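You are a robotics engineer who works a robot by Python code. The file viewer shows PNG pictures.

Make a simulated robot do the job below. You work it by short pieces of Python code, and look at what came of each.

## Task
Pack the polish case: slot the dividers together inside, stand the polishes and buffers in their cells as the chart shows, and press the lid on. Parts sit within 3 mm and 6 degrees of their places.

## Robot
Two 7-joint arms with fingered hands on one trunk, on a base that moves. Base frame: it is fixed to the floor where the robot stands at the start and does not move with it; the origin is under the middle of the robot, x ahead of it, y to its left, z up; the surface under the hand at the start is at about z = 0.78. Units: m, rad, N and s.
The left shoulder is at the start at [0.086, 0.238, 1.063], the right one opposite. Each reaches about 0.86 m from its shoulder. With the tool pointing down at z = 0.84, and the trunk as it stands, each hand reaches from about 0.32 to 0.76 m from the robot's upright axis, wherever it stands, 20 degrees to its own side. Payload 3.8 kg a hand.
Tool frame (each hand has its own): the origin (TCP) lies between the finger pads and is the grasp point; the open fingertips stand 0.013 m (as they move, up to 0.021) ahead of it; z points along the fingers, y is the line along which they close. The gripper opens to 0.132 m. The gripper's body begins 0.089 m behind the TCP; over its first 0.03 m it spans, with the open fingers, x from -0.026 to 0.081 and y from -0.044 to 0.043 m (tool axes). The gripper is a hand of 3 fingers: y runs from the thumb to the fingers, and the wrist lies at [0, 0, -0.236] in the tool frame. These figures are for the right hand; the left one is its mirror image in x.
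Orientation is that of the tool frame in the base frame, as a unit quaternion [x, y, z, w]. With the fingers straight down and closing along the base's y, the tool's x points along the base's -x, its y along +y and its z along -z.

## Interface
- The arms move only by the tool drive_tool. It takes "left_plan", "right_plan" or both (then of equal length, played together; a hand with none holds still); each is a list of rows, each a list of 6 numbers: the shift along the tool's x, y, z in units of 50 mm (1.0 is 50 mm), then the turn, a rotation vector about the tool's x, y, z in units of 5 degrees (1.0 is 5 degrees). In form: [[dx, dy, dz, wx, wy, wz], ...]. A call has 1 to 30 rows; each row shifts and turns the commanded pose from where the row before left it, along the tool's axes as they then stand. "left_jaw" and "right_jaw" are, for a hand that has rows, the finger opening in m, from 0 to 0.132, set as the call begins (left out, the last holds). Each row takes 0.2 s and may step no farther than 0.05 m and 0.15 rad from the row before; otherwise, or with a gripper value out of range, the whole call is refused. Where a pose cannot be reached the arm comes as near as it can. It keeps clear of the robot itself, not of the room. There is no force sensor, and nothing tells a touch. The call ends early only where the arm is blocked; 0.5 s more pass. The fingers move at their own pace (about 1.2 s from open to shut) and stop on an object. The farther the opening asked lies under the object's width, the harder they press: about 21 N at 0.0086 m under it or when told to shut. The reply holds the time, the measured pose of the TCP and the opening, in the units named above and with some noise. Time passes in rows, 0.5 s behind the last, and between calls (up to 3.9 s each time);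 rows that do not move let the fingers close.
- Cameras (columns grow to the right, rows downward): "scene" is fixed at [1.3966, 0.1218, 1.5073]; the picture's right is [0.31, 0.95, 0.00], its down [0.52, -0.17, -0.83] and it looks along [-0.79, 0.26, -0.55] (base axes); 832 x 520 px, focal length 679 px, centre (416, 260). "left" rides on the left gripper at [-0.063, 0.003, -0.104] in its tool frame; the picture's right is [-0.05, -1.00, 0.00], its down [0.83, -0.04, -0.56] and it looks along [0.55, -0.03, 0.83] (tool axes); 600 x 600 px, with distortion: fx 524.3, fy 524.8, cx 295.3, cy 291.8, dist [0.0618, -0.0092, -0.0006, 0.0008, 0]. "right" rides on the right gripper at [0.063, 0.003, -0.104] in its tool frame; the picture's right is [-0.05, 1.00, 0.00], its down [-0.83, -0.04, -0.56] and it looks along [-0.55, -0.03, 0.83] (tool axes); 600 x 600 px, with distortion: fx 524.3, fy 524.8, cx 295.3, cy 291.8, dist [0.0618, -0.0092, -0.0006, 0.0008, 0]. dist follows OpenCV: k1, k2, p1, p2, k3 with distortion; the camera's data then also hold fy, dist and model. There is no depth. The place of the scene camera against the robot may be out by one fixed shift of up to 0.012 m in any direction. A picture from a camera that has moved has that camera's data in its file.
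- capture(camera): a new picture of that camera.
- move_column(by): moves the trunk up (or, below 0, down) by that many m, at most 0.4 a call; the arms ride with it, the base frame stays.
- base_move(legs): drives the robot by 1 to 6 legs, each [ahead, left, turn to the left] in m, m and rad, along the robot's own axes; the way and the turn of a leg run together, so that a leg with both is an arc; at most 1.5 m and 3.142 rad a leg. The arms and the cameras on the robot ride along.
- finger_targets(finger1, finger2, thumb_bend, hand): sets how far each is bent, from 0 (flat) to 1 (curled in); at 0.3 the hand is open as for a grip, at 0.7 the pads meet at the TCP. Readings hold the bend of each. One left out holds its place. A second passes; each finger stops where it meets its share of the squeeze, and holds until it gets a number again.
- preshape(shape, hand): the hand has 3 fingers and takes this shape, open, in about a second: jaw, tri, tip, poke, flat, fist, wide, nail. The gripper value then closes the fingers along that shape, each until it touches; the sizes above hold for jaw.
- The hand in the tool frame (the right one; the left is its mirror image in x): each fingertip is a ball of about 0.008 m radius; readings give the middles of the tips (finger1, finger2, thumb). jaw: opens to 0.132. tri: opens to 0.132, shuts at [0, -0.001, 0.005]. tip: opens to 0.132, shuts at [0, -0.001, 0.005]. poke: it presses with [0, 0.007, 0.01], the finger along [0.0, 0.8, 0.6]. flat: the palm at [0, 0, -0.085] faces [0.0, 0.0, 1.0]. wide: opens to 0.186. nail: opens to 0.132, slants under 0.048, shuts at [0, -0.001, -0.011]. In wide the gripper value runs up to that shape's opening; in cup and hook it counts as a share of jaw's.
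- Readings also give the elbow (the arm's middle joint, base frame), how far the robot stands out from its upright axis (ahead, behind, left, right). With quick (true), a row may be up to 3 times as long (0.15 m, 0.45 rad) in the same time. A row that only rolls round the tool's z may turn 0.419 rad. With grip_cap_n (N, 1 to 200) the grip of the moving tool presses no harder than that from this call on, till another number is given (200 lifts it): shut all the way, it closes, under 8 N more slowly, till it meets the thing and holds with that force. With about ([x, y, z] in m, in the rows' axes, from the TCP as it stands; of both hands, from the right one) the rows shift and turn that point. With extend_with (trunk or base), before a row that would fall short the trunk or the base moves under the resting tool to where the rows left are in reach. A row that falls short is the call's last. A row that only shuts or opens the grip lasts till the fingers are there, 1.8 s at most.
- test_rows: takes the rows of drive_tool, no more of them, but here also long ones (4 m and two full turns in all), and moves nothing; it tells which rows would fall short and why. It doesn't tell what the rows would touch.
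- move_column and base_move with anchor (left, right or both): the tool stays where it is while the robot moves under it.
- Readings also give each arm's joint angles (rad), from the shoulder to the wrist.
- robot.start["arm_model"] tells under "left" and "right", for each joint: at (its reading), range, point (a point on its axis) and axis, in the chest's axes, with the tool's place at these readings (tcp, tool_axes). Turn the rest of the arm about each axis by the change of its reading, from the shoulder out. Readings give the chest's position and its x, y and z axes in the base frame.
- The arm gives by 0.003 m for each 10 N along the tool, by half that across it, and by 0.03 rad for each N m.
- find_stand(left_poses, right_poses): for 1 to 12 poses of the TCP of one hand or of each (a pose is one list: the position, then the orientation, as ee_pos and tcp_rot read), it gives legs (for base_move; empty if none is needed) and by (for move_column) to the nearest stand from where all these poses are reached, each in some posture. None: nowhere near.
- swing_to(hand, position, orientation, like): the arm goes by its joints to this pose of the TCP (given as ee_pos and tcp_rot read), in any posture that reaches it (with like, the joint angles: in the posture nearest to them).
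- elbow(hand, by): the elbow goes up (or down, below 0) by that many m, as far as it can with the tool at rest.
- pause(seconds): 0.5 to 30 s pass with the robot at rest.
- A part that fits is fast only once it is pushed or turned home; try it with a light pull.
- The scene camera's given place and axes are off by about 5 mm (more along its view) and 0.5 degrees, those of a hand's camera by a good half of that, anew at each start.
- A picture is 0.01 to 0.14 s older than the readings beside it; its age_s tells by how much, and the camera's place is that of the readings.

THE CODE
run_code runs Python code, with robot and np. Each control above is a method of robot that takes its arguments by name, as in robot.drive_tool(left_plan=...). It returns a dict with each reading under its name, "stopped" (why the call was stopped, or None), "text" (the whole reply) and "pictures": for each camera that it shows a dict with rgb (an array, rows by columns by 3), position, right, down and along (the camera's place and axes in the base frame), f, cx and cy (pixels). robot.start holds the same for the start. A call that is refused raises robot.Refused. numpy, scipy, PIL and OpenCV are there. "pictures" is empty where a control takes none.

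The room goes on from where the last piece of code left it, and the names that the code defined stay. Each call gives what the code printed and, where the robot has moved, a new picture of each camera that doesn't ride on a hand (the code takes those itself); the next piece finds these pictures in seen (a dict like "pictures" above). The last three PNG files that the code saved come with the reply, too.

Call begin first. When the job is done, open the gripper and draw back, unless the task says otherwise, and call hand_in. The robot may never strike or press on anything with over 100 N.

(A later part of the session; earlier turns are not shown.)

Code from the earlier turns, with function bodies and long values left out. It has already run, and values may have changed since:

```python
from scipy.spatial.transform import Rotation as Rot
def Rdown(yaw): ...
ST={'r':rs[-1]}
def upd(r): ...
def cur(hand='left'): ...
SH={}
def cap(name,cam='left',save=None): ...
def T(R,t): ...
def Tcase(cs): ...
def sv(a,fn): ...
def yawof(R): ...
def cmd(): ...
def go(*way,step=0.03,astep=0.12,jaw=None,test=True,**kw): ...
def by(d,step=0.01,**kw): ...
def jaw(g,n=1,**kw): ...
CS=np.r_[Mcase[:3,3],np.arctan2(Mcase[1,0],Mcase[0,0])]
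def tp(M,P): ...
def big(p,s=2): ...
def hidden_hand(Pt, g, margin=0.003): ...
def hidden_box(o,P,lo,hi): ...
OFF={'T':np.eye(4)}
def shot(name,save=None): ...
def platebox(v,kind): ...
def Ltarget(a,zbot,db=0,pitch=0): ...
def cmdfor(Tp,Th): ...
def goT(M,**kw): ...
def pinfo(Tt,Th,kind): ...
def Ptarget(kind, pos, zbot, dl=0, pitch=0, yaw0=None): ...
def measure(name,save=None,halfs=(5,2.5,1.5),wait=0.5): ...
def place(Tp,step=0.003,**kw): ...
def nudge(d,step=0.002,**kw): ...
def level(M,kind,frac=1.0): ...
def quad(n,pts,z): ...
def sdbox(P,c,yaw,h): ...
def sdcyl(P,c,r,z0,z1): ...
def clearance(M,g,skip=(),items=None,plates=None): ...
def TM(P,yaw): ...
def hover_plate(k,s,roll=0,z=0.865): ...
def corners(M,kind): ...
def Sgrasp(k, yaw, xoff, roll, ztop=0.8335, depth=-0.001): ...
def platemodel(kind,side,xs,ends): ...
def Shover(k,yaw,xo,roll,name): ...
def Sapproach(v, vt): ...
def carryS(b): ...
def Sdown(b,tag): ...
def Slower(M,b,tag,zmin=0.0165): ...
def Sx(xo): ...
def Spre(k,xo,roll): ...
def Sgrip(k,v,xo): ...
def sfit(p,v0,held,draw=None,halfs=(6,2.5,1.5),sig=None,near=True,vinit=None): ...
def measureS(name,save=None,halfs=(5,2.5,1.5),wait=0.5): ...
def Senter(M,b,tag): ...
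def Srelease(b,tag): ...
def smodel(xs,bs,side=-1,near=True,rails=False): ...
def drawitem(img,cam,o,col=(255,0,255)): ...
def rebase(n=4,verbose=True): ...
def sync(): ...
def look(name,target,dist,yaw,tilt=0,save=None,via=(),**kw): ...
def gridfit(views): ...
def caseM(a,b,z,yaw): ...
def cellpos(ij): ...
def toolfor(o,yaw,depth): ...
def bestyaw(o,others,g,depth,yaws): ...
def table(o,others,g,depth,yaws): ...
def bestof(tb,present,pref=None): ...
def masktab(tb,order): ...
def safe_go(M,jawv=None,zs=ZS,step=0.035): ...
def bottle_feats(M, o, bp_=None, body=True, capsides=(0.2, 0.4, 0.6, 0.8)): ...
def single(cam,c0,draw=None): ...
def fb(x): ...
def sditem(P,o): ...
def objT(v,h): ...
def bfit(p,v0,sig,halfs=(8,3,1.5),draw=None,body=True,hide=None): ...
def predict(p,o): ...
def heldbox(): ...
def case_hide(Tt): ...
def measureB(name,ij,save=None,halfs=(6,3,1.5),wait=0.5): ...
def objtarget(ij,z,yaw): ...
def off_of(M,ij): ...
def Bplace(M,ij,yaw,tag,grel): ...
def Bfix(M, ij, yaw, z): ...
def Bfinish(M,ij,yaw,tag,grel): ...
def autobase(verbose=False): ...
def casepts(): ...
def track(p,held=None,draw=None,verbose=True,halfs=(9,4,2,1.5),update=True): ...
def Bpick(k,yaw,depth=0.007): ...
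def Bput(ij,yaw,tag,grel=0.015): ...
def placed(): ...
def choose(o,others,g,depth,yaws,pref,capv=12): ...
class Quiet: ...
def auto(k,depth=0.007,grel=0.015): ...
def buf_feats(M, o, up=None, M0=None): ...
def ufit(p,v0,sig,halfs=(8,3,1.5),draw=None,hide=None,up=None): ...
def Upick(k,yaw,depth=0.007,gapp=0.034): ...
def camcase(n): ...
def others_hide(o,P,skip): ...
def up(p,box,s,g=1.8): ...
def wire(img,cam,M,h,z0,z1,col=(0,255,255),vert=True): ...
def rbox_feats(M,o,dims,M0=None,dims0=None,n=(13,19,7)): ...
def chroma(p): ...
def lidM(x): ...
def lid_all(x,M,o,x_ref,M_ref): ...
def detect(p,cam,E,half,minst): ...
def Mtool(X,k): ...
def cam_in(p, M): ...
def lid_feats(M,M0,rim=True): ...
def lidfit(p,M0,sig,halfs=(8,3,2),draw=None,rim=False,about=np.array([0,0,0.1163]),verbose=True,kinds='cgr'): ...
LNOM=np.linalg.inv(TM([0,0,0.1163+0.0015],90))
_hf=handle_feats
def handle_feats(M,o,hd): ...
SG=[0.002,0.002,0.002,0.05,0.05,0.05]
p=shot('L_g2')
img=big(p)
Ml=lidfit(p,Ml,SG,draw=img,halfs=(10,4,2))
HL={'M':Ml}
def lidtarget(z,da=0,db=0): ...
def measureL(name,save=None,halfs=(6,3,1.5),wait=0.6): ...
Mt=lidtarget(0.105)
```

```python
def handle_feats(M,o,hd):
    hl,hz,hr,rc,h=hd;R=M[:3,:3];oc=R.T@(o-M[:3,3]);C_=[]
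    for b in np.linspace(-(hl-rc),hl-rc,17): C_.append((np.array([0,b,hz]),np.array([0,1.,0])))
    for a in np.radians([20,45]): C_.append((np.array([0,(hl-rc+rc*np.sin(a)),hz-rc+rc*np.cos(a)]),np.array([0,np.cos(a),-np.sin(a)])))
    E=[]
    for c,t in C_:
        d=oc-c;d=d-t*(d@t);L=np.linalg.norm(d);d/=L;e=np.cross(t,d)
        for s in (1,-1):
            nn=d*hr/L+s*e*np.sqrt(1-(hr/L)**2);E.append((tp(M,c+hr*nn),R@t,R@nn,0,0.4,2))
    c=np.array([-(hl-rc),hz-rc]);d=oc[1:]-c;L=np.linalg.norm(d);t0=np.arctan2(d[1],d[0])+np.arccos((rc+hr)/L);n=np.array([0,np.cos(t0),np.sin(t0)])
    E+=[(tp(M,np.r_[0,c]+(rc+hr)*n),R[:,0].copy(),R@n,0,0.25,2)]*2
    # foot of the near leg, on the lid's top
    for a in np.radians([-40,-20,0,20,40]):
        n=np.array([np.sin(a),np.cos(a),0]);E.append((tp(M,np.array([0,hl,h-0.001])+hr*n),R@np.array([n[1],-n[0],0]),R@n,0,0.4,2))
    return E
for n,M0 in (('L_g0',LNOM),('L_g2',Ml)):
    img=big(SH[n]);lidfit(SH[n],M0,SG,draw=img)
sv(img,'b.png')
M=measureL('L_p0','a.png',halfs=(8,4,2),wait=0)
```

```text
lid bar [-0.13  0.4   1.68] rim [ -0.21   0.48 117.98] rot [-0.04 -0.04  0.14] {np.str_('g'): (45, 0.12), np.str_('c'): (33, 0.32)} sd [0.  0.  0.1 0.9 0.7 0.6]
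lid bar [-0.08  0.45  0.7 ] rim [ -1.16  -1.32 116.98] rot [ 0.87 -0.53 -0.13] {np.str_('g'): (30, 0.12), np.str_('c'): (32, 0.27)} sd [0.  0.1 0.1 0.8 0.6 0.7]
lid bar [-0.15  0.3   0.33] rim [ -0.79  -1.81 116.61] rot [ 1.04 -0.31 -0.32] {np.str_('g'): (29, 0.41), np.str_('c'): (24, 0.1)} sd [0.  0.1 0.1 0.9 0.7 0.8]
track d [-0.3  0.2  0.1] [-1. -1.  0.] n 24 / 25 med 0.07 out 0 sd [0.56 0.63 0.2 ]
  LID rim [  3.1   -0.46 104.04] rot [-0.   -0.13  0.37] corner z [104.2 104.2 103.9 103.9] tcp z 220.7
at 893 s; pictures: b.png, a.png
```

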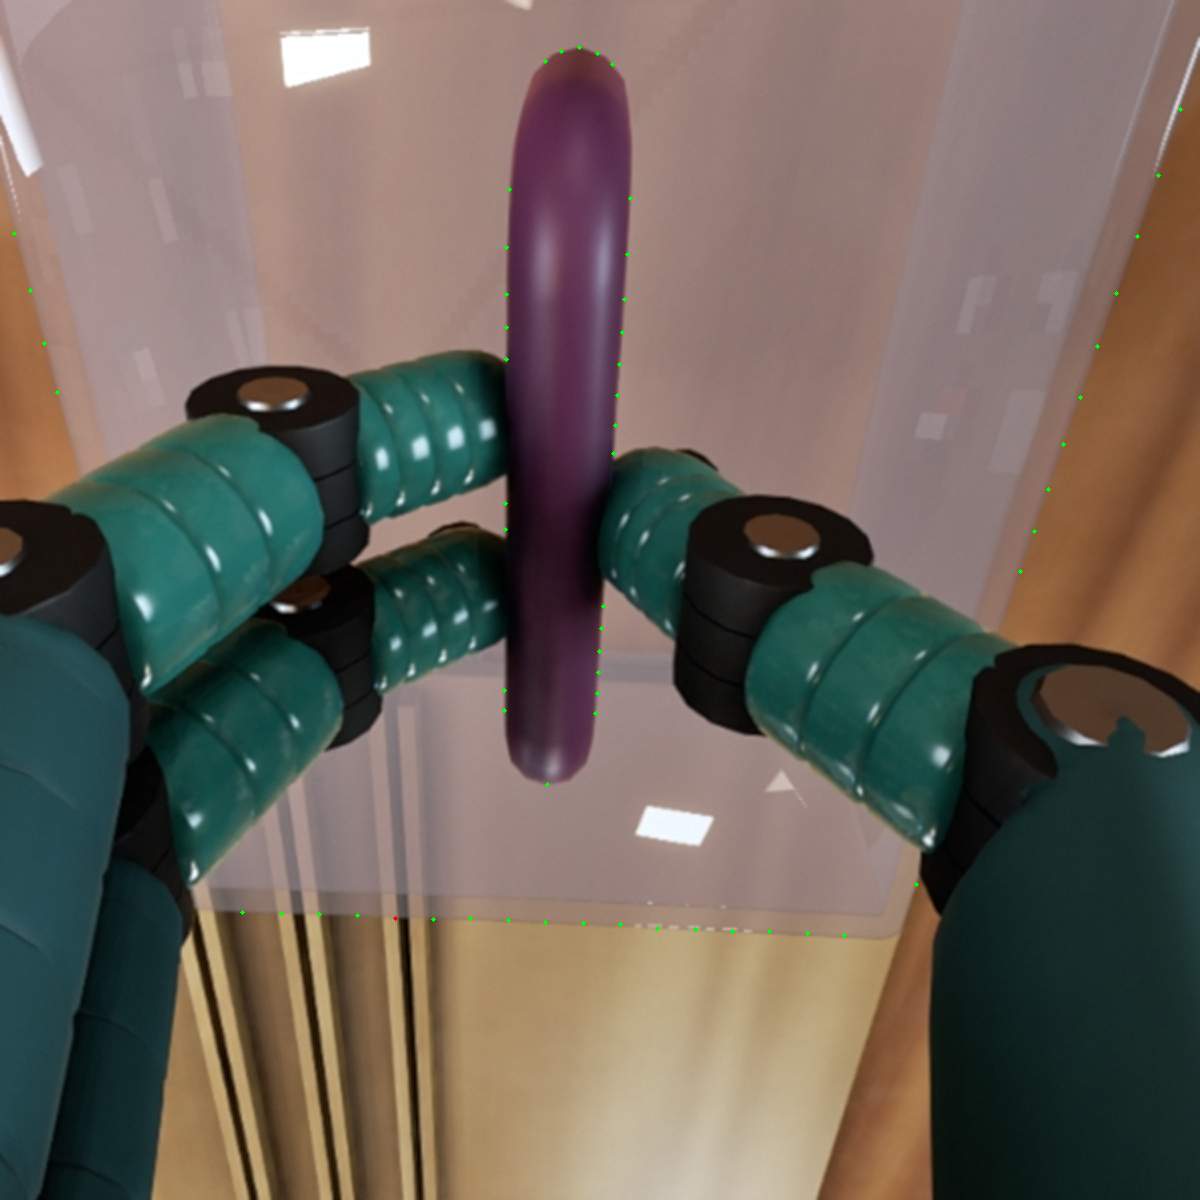

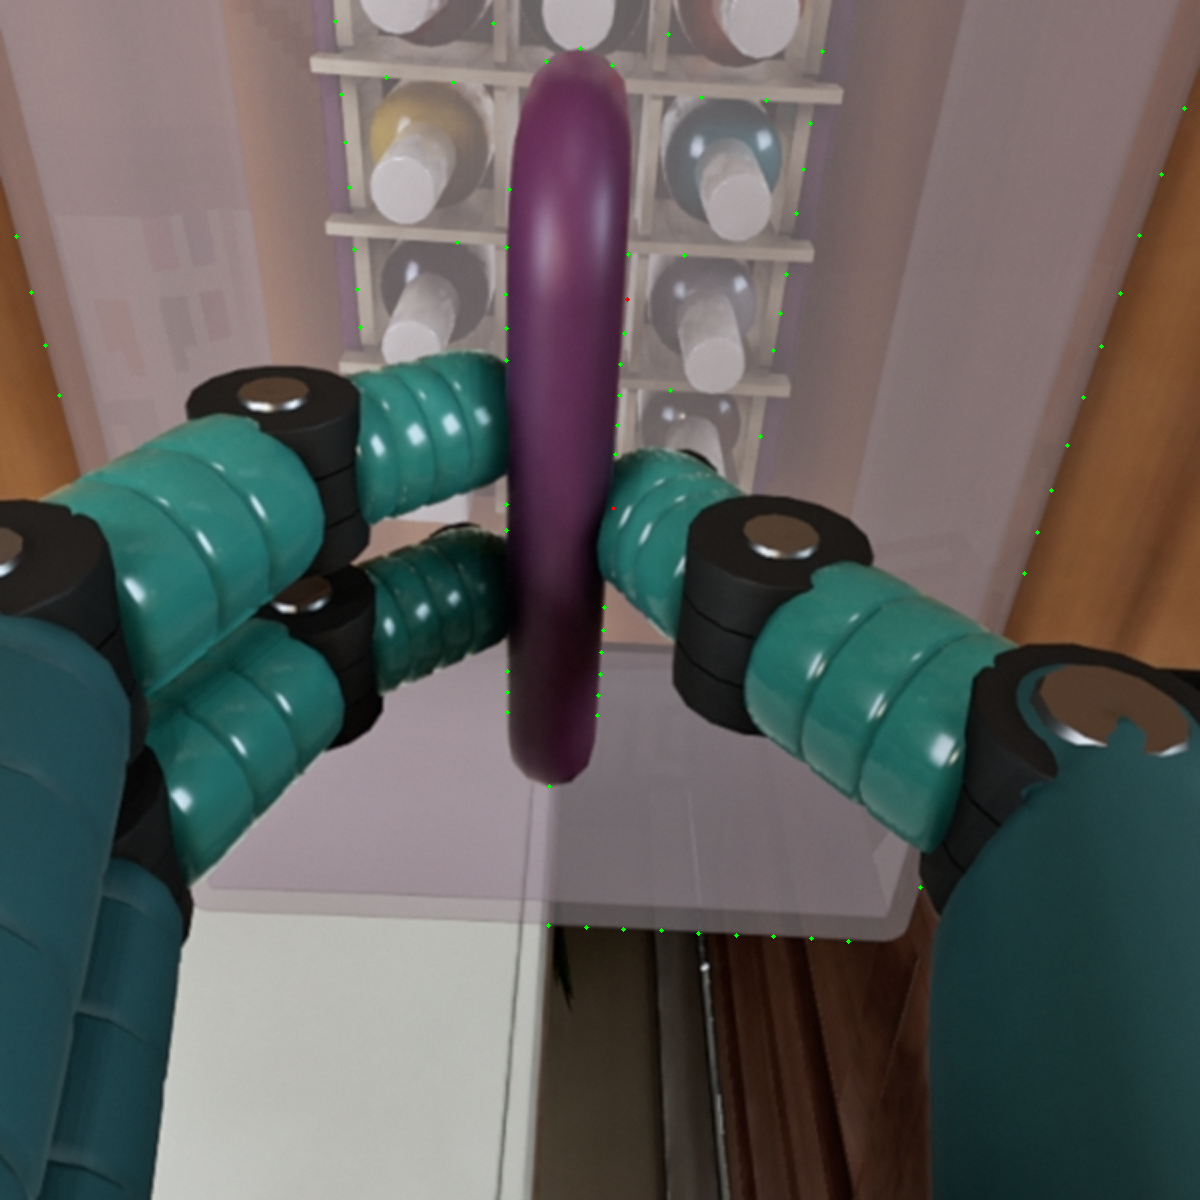

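```python
goT(lidtarget(0.085),step=0.006,astep=0.02,test=False);M=measureL('L_p1')
def Lfix(M,z,rotfix=0.25):
    rv=np.degrees(Rot.from_matrix(M[:3,:3]).as_rotvec());e=M[:3,3]
    if np.linalg.norm(rv)>rotfix: goT(lidtarget(z),step=0.005,astep=0.02,test=False)
    else:
        g=0.8 if np.hypot(*e[:2])>0.0005 else 0
        nudge([-g*e[0],-g*e[1],z-e[2]],step=0.005)
Lfix(M,0.064);M=measureL('L_p2')
Lfix(M,0.049);M=measureL('L_p3','a.png')
```

```text
lid bar [-0.1   0.33  0.36] rim [ -0.68  -1.81 116.64] rot [ 1.06 -0.28 -0.36] {np.str_('g'): (31, 0.13), np.str_('c'): (23, 0.12)} sd [0.  0.1 0.1 0.9 0.7 0.7]
track d [ 0.2 -0.4  0.6] [1. 0. 2.] n 23 / 27 med 0.07 out 0 sd [0.51 0.58 0.19]
  LID rim [ 0.57 -0.32 84.35] rot [-0.06 -0.1  -0.08] corner z [84.4 84.6 84.1 84.3] tcp z 201.0
lid bar [-0.08  0.28  0.41] rim [ -0.68  -1.72 116.69] rot [ 0.99 -0.29 -0.41] {np.str_('g'): (31, 0.16), np.str_('c'): (23, 0.08)} sd [0.  0.1 0.1 0.9 0.7 0.7]
track d [-0.1  0.1  0.2] [0. 0. 0.] n 17 / 20 med 0.04 out 0 sd [0.5  0.53 0.22]
  LID rim [-0.02  0.11 63.76] rot [-0.05 -0.03 -0.04] corner z [63.7 63.9 63.6 63.8] tcp z 180.5
lid bar [-0.08  0.28  0.41] rim [ -0.66  -1.61 116.69] rot [ 0.93 -0.28 -0.46] {np.str_('g'): (32, 0.15), np.str_('c'): (23, 0.08)} sd [0.  0.1 0.1 0.9 0.7 0.7]
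track d [ 0.4  0.1 -0.3] [0. 1. 0.] n 16 / 18 med 0.04 out 0 sd [0.45 0.49 0.2 ]
  LID rim [-0.25 -0.37 49.31] rot [-0.1   0.01 -0.02] corner z [49.1 49.5 49.2 49.5] tcp z 166.0
at 899 s; pictures: scene, a.png
```

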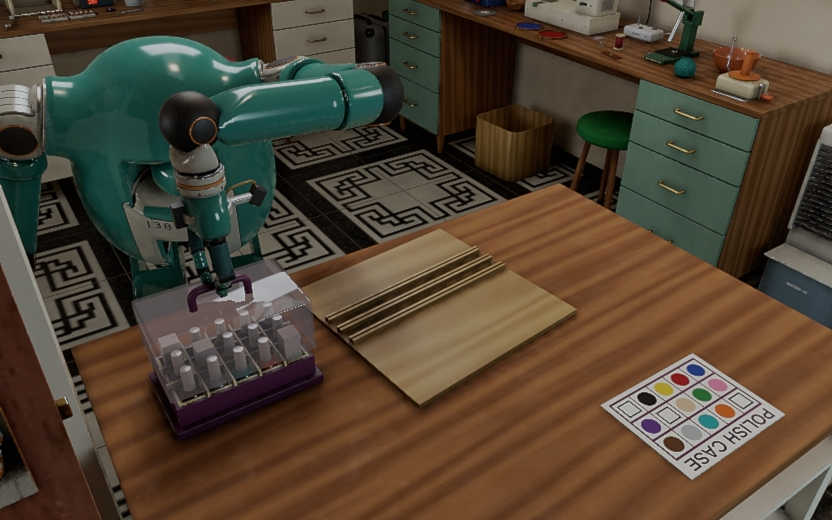

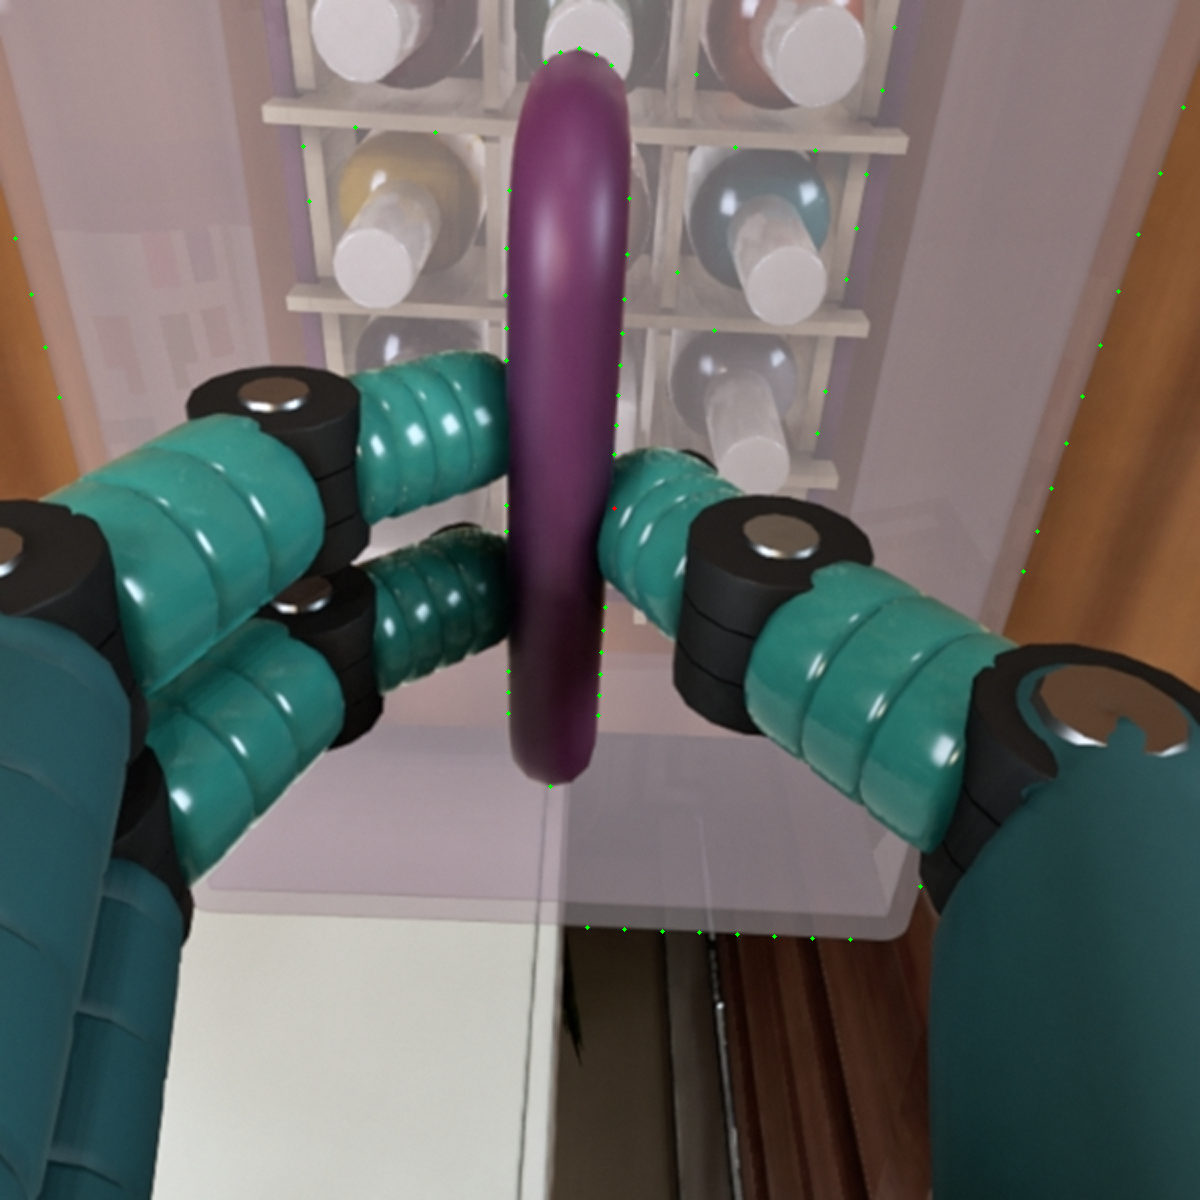

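```python
ref=HL['M'].copy()
for k,z in enumerate((0.040,0.030,0.020,0.010)):
    Lfix(M,z,0.35);M=measureL('L_q%d'%k,'a.png',halfs=(5,3,1.5))
    d=np.linalg.inv(ref)@HL['M'];ang=np.degrees(Rot.from_matrix(d[:3,:3]).magnitude())
    if M[2,3]-z>0.0018 or ang>0.6: print('caught?',ang);break
```

```text
lid bar [-0.09  0.28  0.41] rim [ -0.71  -1.71 116.69] rot [ 0.98 -0.3  -0.45] {np.str_('g'): (31, 0.18), np.str_('c'): (23, 0.05)} sd [0.  0.1 0.1 0.9 0.7 0.7]
track d [ 0.  -0.3 -0.2] [1. 0. 0.] n 13 / 15 med 0.04 out 0 sd [0.42 0.46 0.22]
  LID rim [ 0.2  -0.36 40.17] rot [-0.08 -0.07 -0.04] corner z [40.1 40.4 39.9 40.2] tcp z 156.9
lid bar [-0.09  0.28  0.4 ] rim [ -0.75  -1.73 116.68] rot [ 0.99 -0.32 -0.46] {np.str_('g'): (32, 0.2), np.str_('c'): (23, 0.09)} sd [0.  0.1 0.1 0.9 0.7 0.7]
track d [-0.4  0.3  0.3] [-2.  0.  0.] n 15 / 19 med 0.07 out 1 sd [0.39 0.4  0.2 ]
  LID rim [-0.25  0.07 29.68] rot [-0.07  0.01 -0.04] corner z [29.5 29.8 29.6 29.8] tcp z 146.4
lid bar [-0.09  0.29  0.37] rim [ -0.75  -1.73 116.65] rot [ 0.99 -0.32 -0.46] {np.str_('g'): (31, 0.2), np.str_('c'): (23, 0.07)} sd [0.  0.1 0.1 0.9 0.7 0.8]
track d [ 0.  -0.4 -0.4] [-1. -0.  0.] n 15 / 19 med 0.06 out 1 sd [0.35 0.37 0.19]
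  LID rim [ 0.1   0.06 20.43] rot [-0.06  0.04 -0.05] corner z [20.3 20.5 20.4 20.6] tcp z 137.1
lid bar [-0.11  0.29  0.34] rim [ -0.8   -1.73 116.62] rot [ 1.   -0.34 -0.45] {np.str_('g'): (32, 0.22), np.str_('c'): (23, 0.09)} sd [0.  0.1 0.1 0.9 0.7 0.7]
track d [-0.1 -0.4  0.5] [-0.  0.  0.] n 14 / 20 med 0.07 out 0 sd [0.32 0.34 0.17]
  LID rim [0.54 0.18 9.55] rot [-0.06  0.04 -0.08] corner z [9.4 9.6 9.5 9.7] tcp z 126.2
at 904 s; pictures: scene, a.png
```

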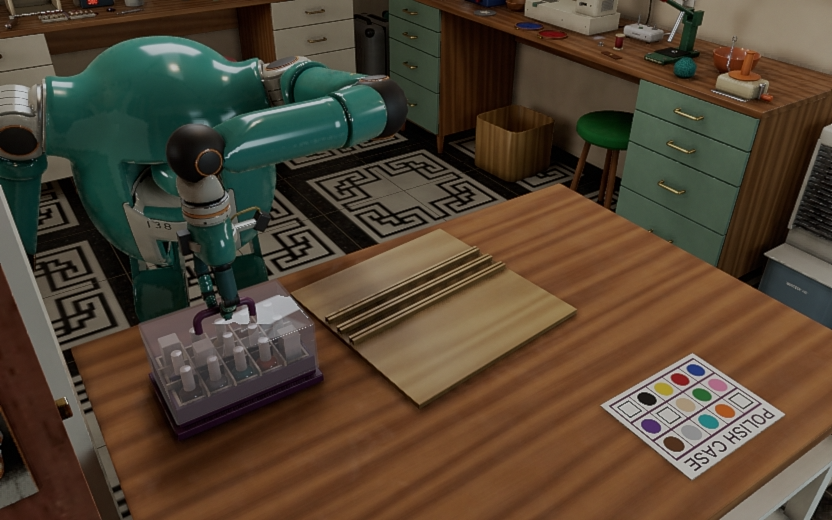

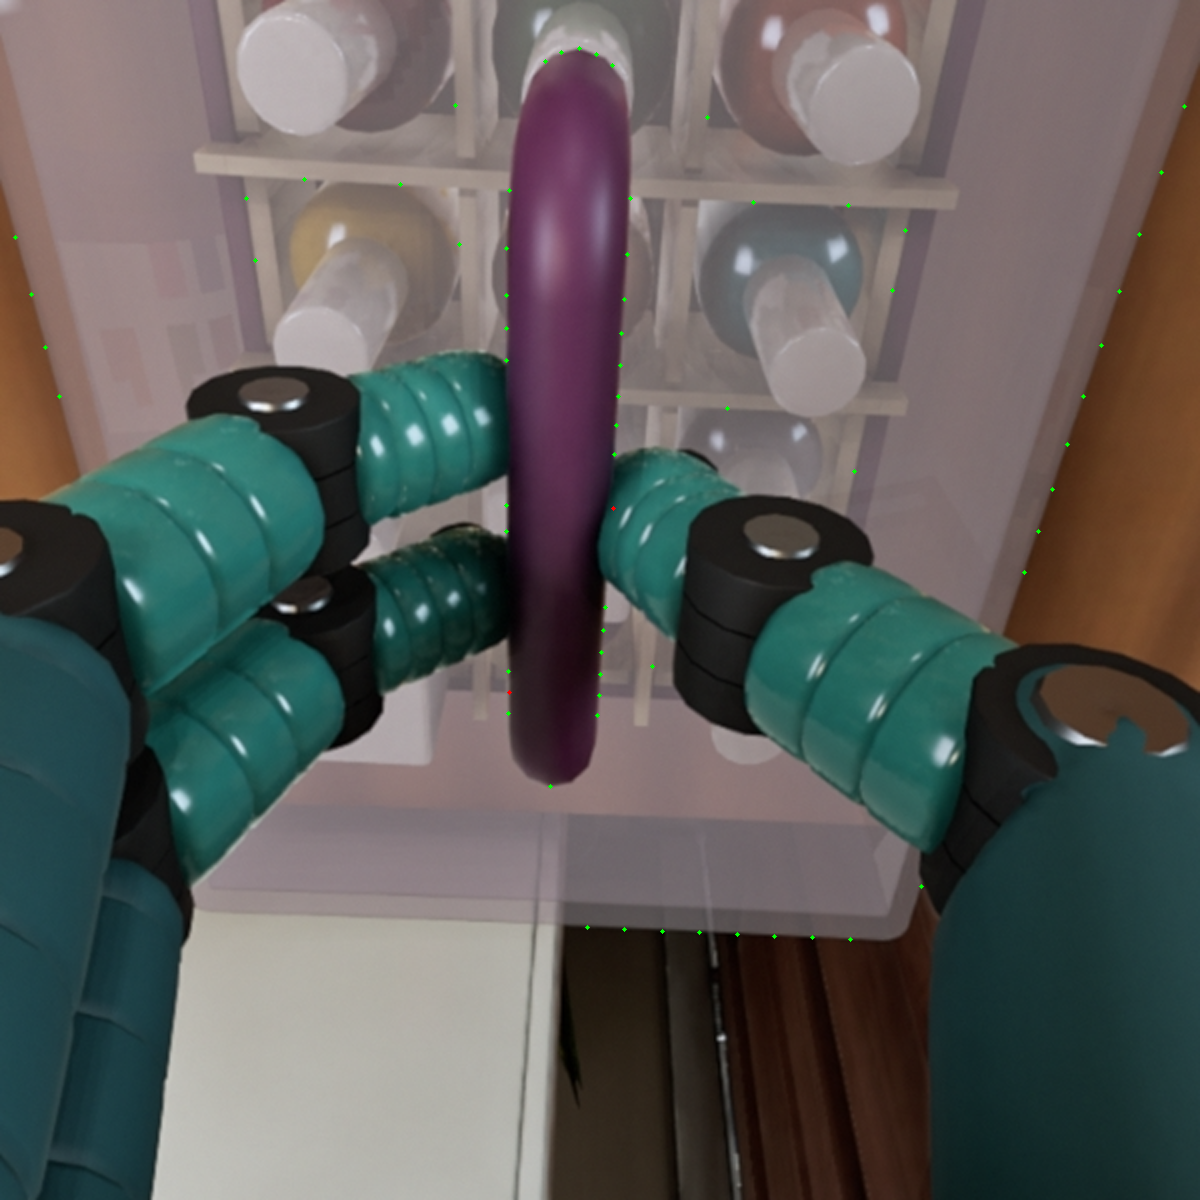

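```python
zc=M[2,3];logL=[]
def stepL(dz,tag,fix=True):
    global zc,M
    e=M[:3,3];g=0.7 if (fix and np.hypot(*e[:2])>0.0005) else 0
    nudge([-g*e[0],-g*e[1],-dz],step=0.001);zc-=dz
    with Quiet(): M=measureL(tag,'a.png',halfs=(5,3,1.5))
    P,R=cur();row=(round(zc*1000,1),np.round(M[:3,3]*1000,2),np.round(np.degrees(Rot.from_matrix(M[:3,:3]).as_rotvec()),2),'tcp',round(HL['Tt'][2,3]*1000,1),'bar in tool',np.round(tp(HL['M'],[0,0,0.1163])*1000,2),'read-cmd',round((P[2]-cmd()[0][2])*1000,1))
    logL.append(row);print(*row)
for k in range(6):
    stepL(0.002,'L_r%d'%k)
    if M[2,3]-zc>0.002: break
```

```text
7.6 [ 0.38 -0.63  7.32] [-0.13  0.06 -0.09] tcp 124.0 bar in tool [-0.1   0.29  0.34] read-cmd -2.0

5.6 [-0.52 -0.81  5.36] [-0.46  0.37 -0.01] tcp 121.9 bar in tool [-0.11  0.11  0.24] read-cmd -1.7

3.6 [-0.63  0.57  3.27] [-0.45  0.42  0.02] tcp 119.8 bar in tool [-0.12  0.1   0.23] read-cmd -1.3

1.6 [ 0.03 -0.96  1.05] [-0.5   0.41 -0.02] tcp 117.6 bar in tool [-0.09  0.09  0.25] read-cmd -2.5

-0.4 [ 0.09  0.29 -0.7 ] [-0.5   0.44  0.03] tcp 115.8 bar in tool [-0.11  0.09  0.23] read-cmd -1.5

-2.4 [ 0.86  0.9  -1.89] [-0.18  0.21  0.04] tcp 114.4 bar in tool [-0.09  0.06  0.03] read-cmd -1.6
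at 913 s; pictures: scene, a.png
```

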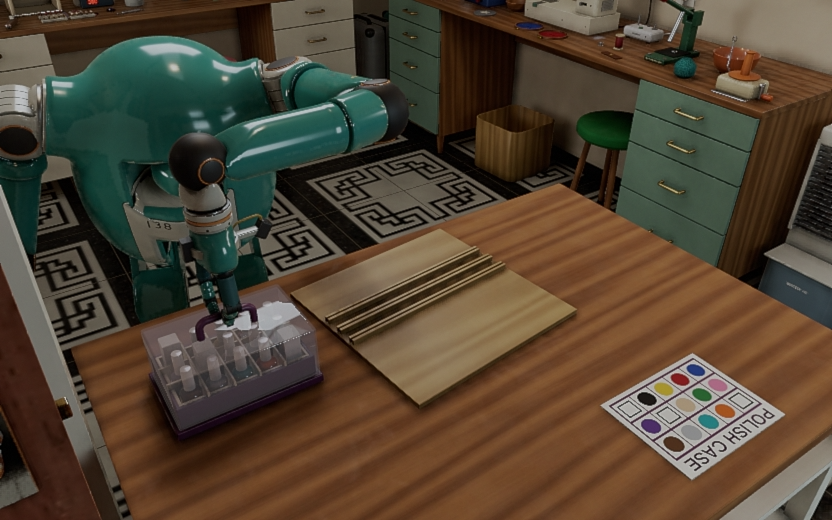

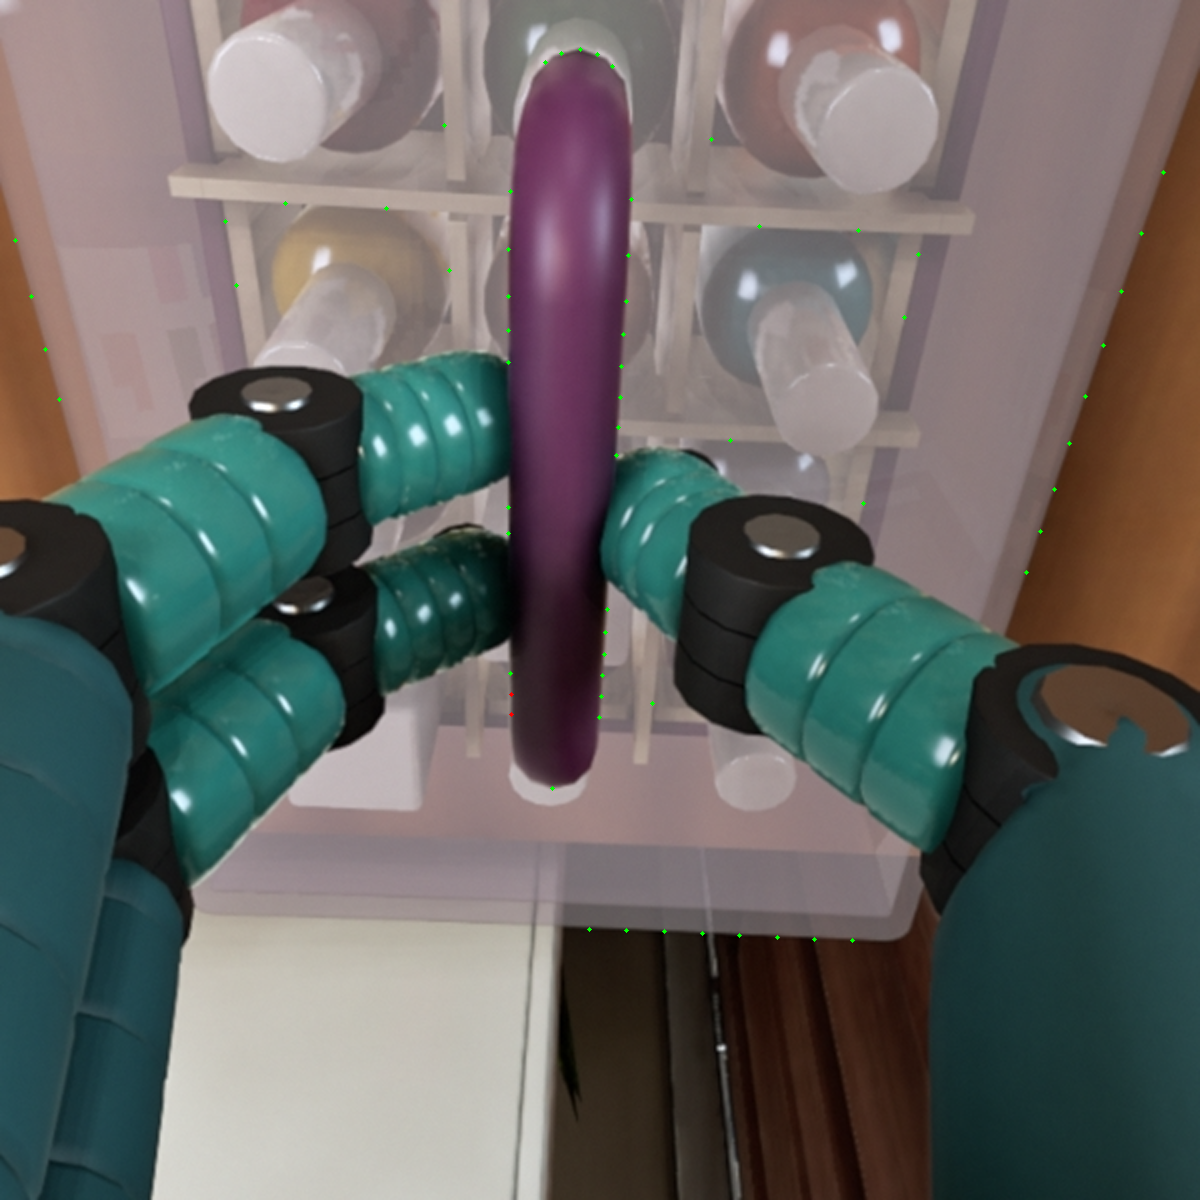

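```python
stepL(-0.0022,'L_s0')
for k in range(4):
    if np.hypot(*M[:2,3])<0.0005: break
    stepL(0.0,'L_s%d'%(k+1))
stepL(0.0015,'L_s6',fix=False)
stepL(0.0015,'L_s7',fix=False)
```

```text
-0.2 [-1.05  0.02 -0.61] [-0.52  0.52  0.01] tcp 115.8 bar in tool [-0.11  0.05  0.16] read-cmd -2.1

-0.2 [ 0.56  0.43 -0.48] [-0.44  0.45 -0.02] tcp 116.0 bar in tool [-0.1   0.05  0.17] read-cmd -2.4
OFF [ 0.0046 -0.0002 -0.0019] [ 0.0013 -0.0004  0.    ] rn about the tool's z of: [4.363, -1.571]
trunk travel left (down, up): [-0.367, 0.115]
robot x, y, heading: [0.0487, 0.0436, 0.003]
stands out: [0.589, 0.28, 0.384, 0.529]
chest position: [0.0909, 0.0416, 1.0646]
chest axes: [[0.8861, 0.0022, -0.4635], [-0.0025, 1.0, 0.0], [0.4635, 0.0012, 0.8861]]

-0.2 [ 0.2  -0.17 -1.29] [-0.33  0.35 -0.05] tcp 115.2 bar in tool [-0.1   0.06  0.17] read-cmd -2.0

-1.7 [ 0.76  0.16 -1.83] [-0.19  0.17  0.  ] tcp 114.6 bar in tool [-0.09  0.06  0.09] read-cmd -2.0

-3.2 [ 0.74  0.12 -1.84] [-0.2   0.17  0.01] tcp 114.2 bar in tool [-0.09  0.07 -0.25] read-cmd -0.8
at 919 s; pictures: scene, a.png
```

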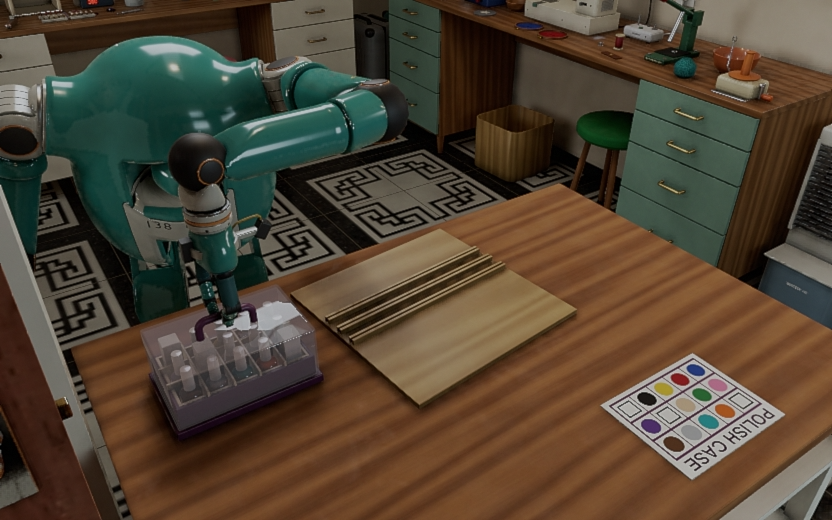

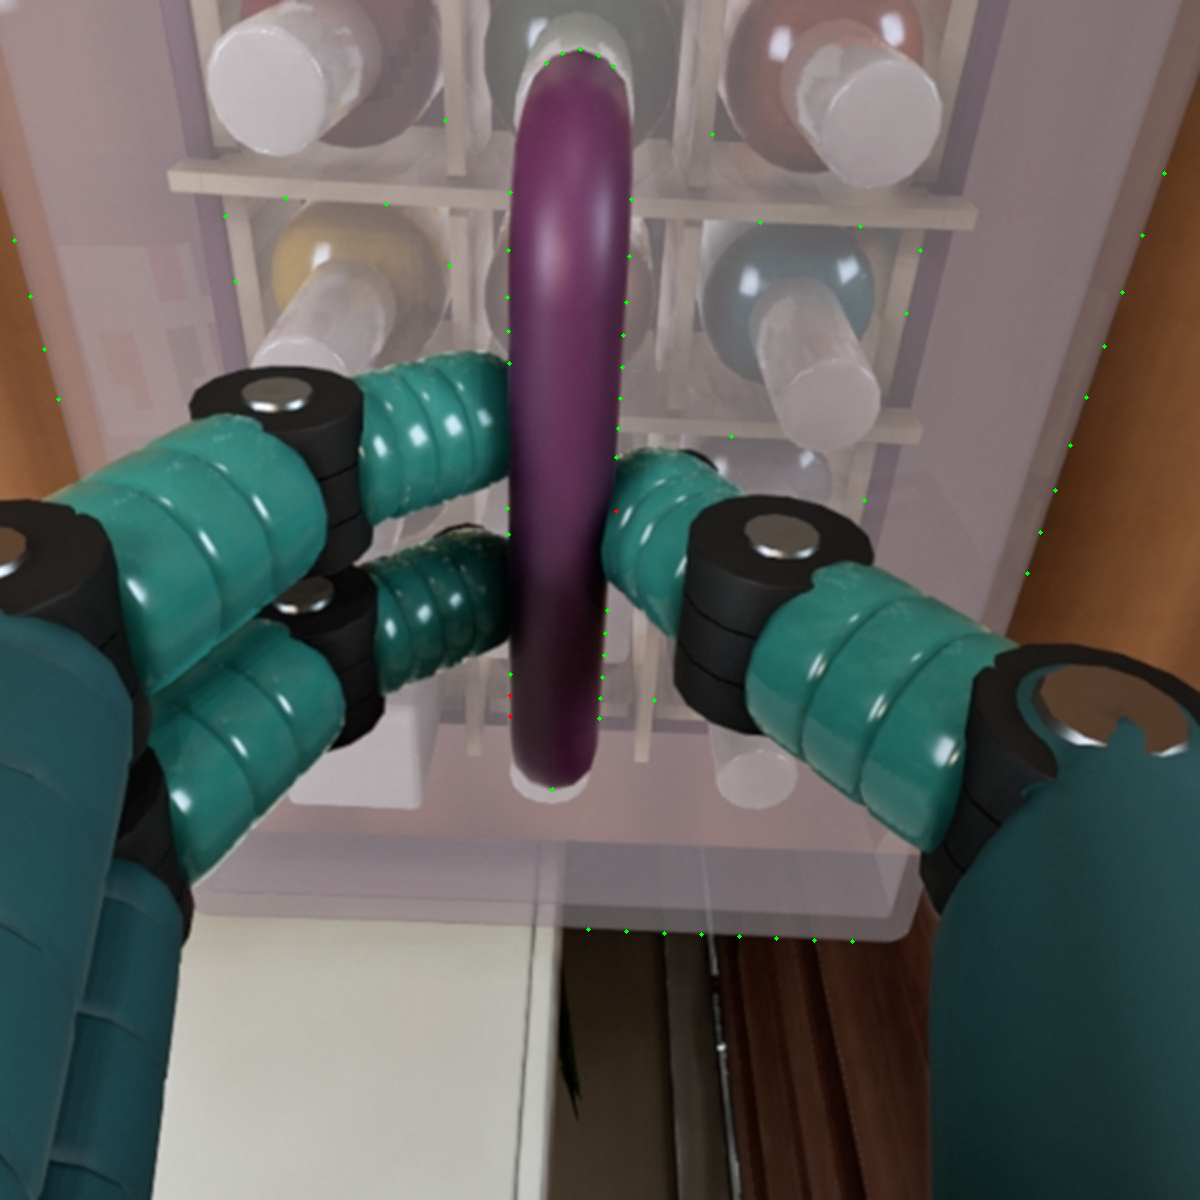

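```python
for k in range(4):
    with Quiet(): pass
    stepL(0.002,'L_t%d'%k,fix=False);print('   gap',ST['r']['left_finger_gap'],np.round(np.array(ST['r']['left_fingertips'])[:,1:]*1000,1).tolist())
    if tp(HL['M'],[0,0,0.1163])[2]<-0.003: break
```

```text
-5.2 [ 0.71  0.16 -1.85] [-0.18  0.21  0.01] tcp 113.9 bar in tool [-0.09 -0.06 -0.56] read-cmd 0.5
   gap 0.0066 [[9.7, 5.3], [10.5, 3.9], [-12.2, 4.6]]


-7.2 [ 0.72  0.19 -1.83] [-0.16  0.21 -0.01] tcp 113.5 bar in tool [-0.12 -0.06 -0.97] read-cmd 2.1
   gap 0.0063 [[9.7, 5.3], [10.5, 3.9], [-11.9, 4.0]]


-9.2 [ 0.69  0.19 -1.8 ] [-0.13  0.24  0.  ] tcp 113.1 bar in tool [-0.15 -0.05 -1.43] read-cmd 2.5
   gap 0.0064 [[9.7, 5.3], [10.5, 3.9], [-10.6, 4.3]]

OFF [ 0.0035  0.0005 -0.004 ] [ 0.0053  0.0016 -0.    ] rn about the tool's z of: [4.363, -1.571]
trunk travel left (down, up): [-0.367, 0.115]
robot x, y, heading: [0.0487, 0.0436, 0.003]
stands out: [0.587, 0.28, 0.385, 0.529]
chest position: [0.0924, 0.0412, 1.0658]
chest axes: [[0.8857, 0.0021, -0.4642], [-0.0024, 1.0, 0.0], [0.4642, 0.0011, 0.8857]]

-11.2 [ 0.87 -4.65 -0.12] [-3.01  0.71 -0.68] tcp 111.8 bar in tool [-1.11 -0.06 -4.21] read-cmd -3.7
   gap 0.0027 [[2.5, 2.5], [4.0, 2.5], [-3.3, 1.5]]
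at 924 s; pictures: scene, a.png
```

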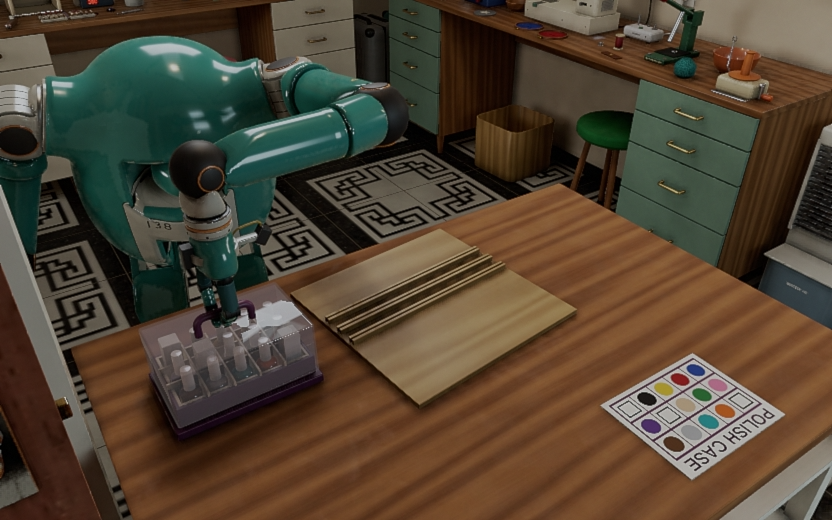

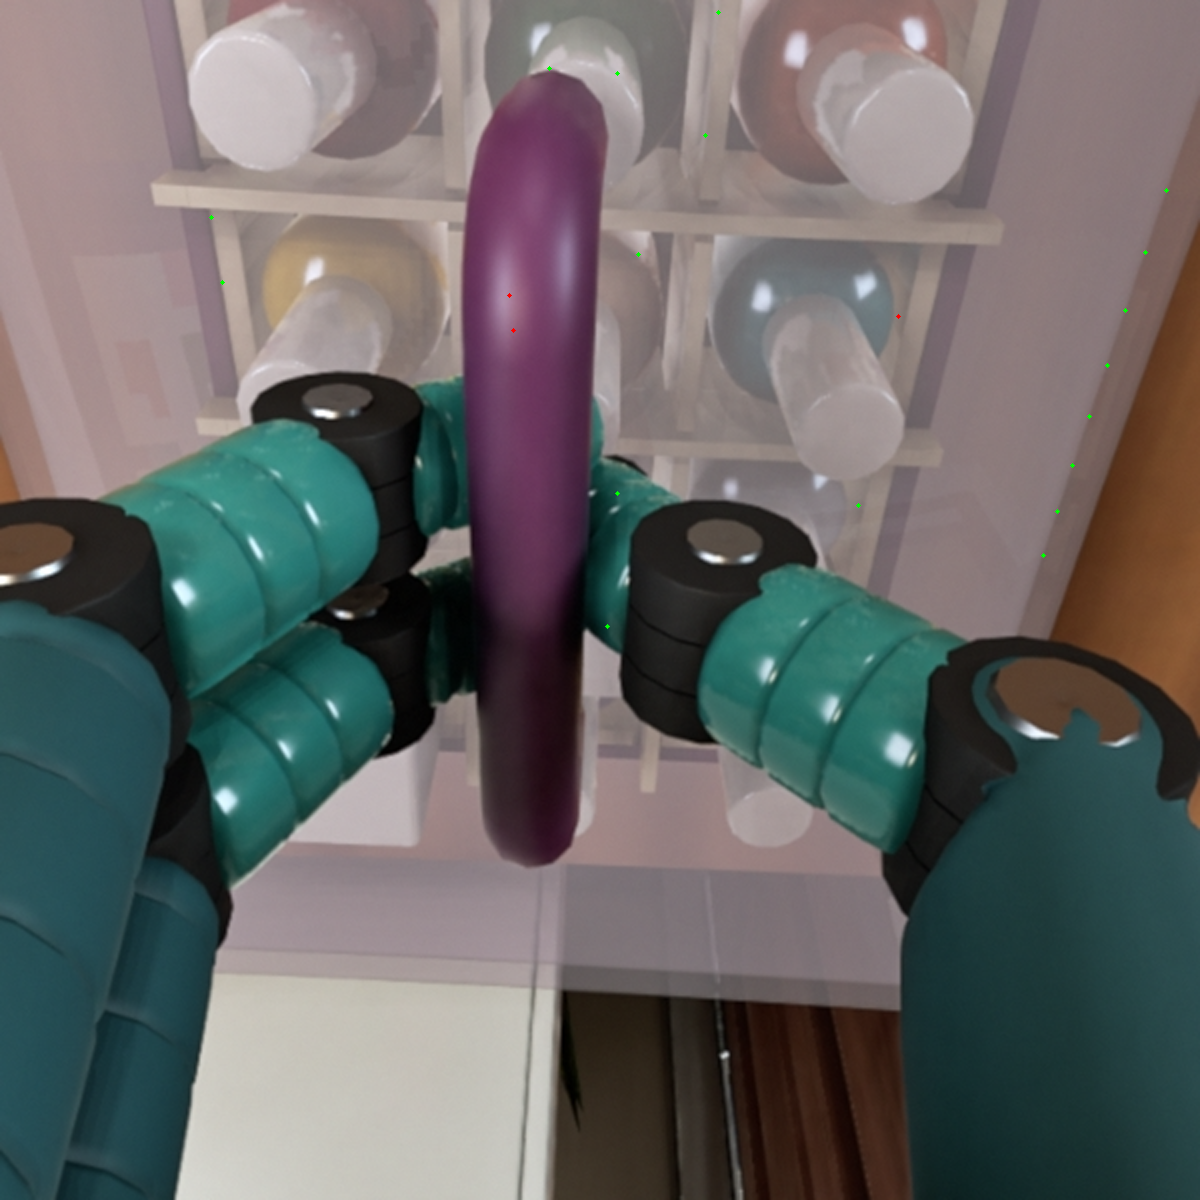

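```python
p=SH['L_t3'];img=big(p)
M0=T(np.eye(3),[0,0.003,-0.011])@LNOM
Mx=lidfit(p,M0,[0.004,0.004,0.004,0.05,0.05,0.05],halfs=(14,8,4,2),draw=img)
sync();OFFs=OFF['T'].copy()
Tt=track(p,[(Mx,[-0.008,-0.048,0.088],[0.008,0.048,0.124])],draw=img,halfs=(10,5,2))
M=Tt@Mx;print(np.round(M[:3,3]*1000,2),np.round(np.degrees(Rot.from_matrix(M[:3,:3]).as_rotvec()),2),Tt[:3,3],cur()[0]-CS[:3]);sv(img,'a.png')
```

```text
lid bar [  0.34   2.97 -12.95] rim [  0.76   5.39 103.33] rot [-1.19  0.19 -1.21] {np.str_('g'): (27, 0.36), np.str_('c'): (12, 0.64)} sd [0.  0.1 0.1 1.7 1.5 0.9]
track d [-1.8 -0.7 -0.7] [-0. -1. -1.] n 13 / 17 med 0.10 out 1 sd [0.24 0.28 0.14]
[-7.18 -1.62  1.21] [-0.49  2.08  0.74] [-0.0002 -0.0003  0.1044] [-0.0003 -0.0023  0.1037]
at 924 s; pictures: a.png
```

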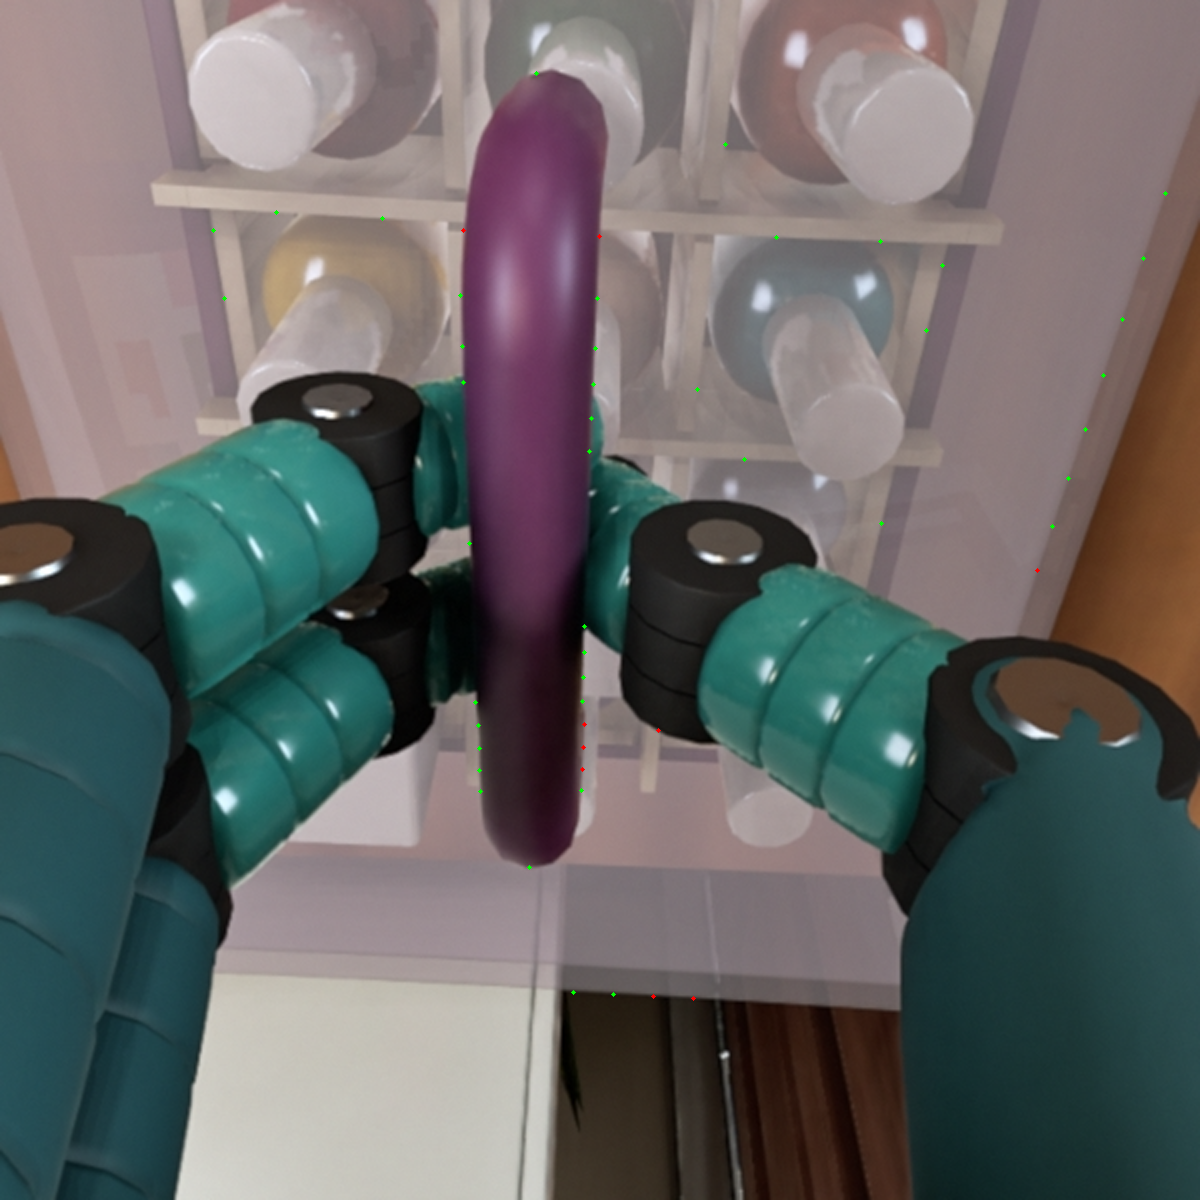

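```python
for dz in (-0.015,-0.017,-0.019):
    img=big(p);M0=T(np.eye(3),[0,0.003,dz])@LNOM
    Mx=lidfit(p,M0,[0.004,0.004,0.004,0.05,0.05,0.05],halfs=(8,4,2),draw=img)
    M=Tt@Mx;print(np.round(M[:3,3]*1000,2),np.round(np.degrees(Rot.from_matrix(M[:3,:3]).as_rotvec()),2))
    if dz==-0.017: sv(img,'a.png')
s=cap('sc_t3','scene');sv(up(s,(120,250,350,450),5,1.5),'b.png')
```

```text
lid bar [  0.25   2.96 -13.35] rim [ -0.52  -2.25 102.83] rot [ 2.57 -0.35 -1.3 ] {np.str_('g'): (31, 0.31), np.str_('c'): (15, 0.1)} sd [0.  0.  0.1 1.  1.2 0.8]
[ 0.47 -0.4   1.59] [ 0.03 -1.69  0.84]
lid bar [  0.25   2.96 -13.35] rim [ -0.52  -2.25 102.83] rot [ 2.57 -0.35 -1.3 ] {np.str_('g'): (31, 0.31), np.str_('c'): (15, 0.1)} sd [0.  0.  0.1 1.  1.2 0.8]
[ 0.47 -0.4   1.59] [ 0.03 -1.69  0.84]
lid bar [  0.25   2.96 -13.35] rim [ -0.53  -2.24 102.83] rot [ 2.57 -0.35 -1.3 ] {np.str_('g'): (31, 0.31), np.str_('c'): (15, 0.11)} sd [0.  0.  0.1 1.  1.2 0.8]
[ 0.47 -0.4   1.59] [ 0.04 -1.69  0.84]
at 924 s; pictures: a.png, b.png
```

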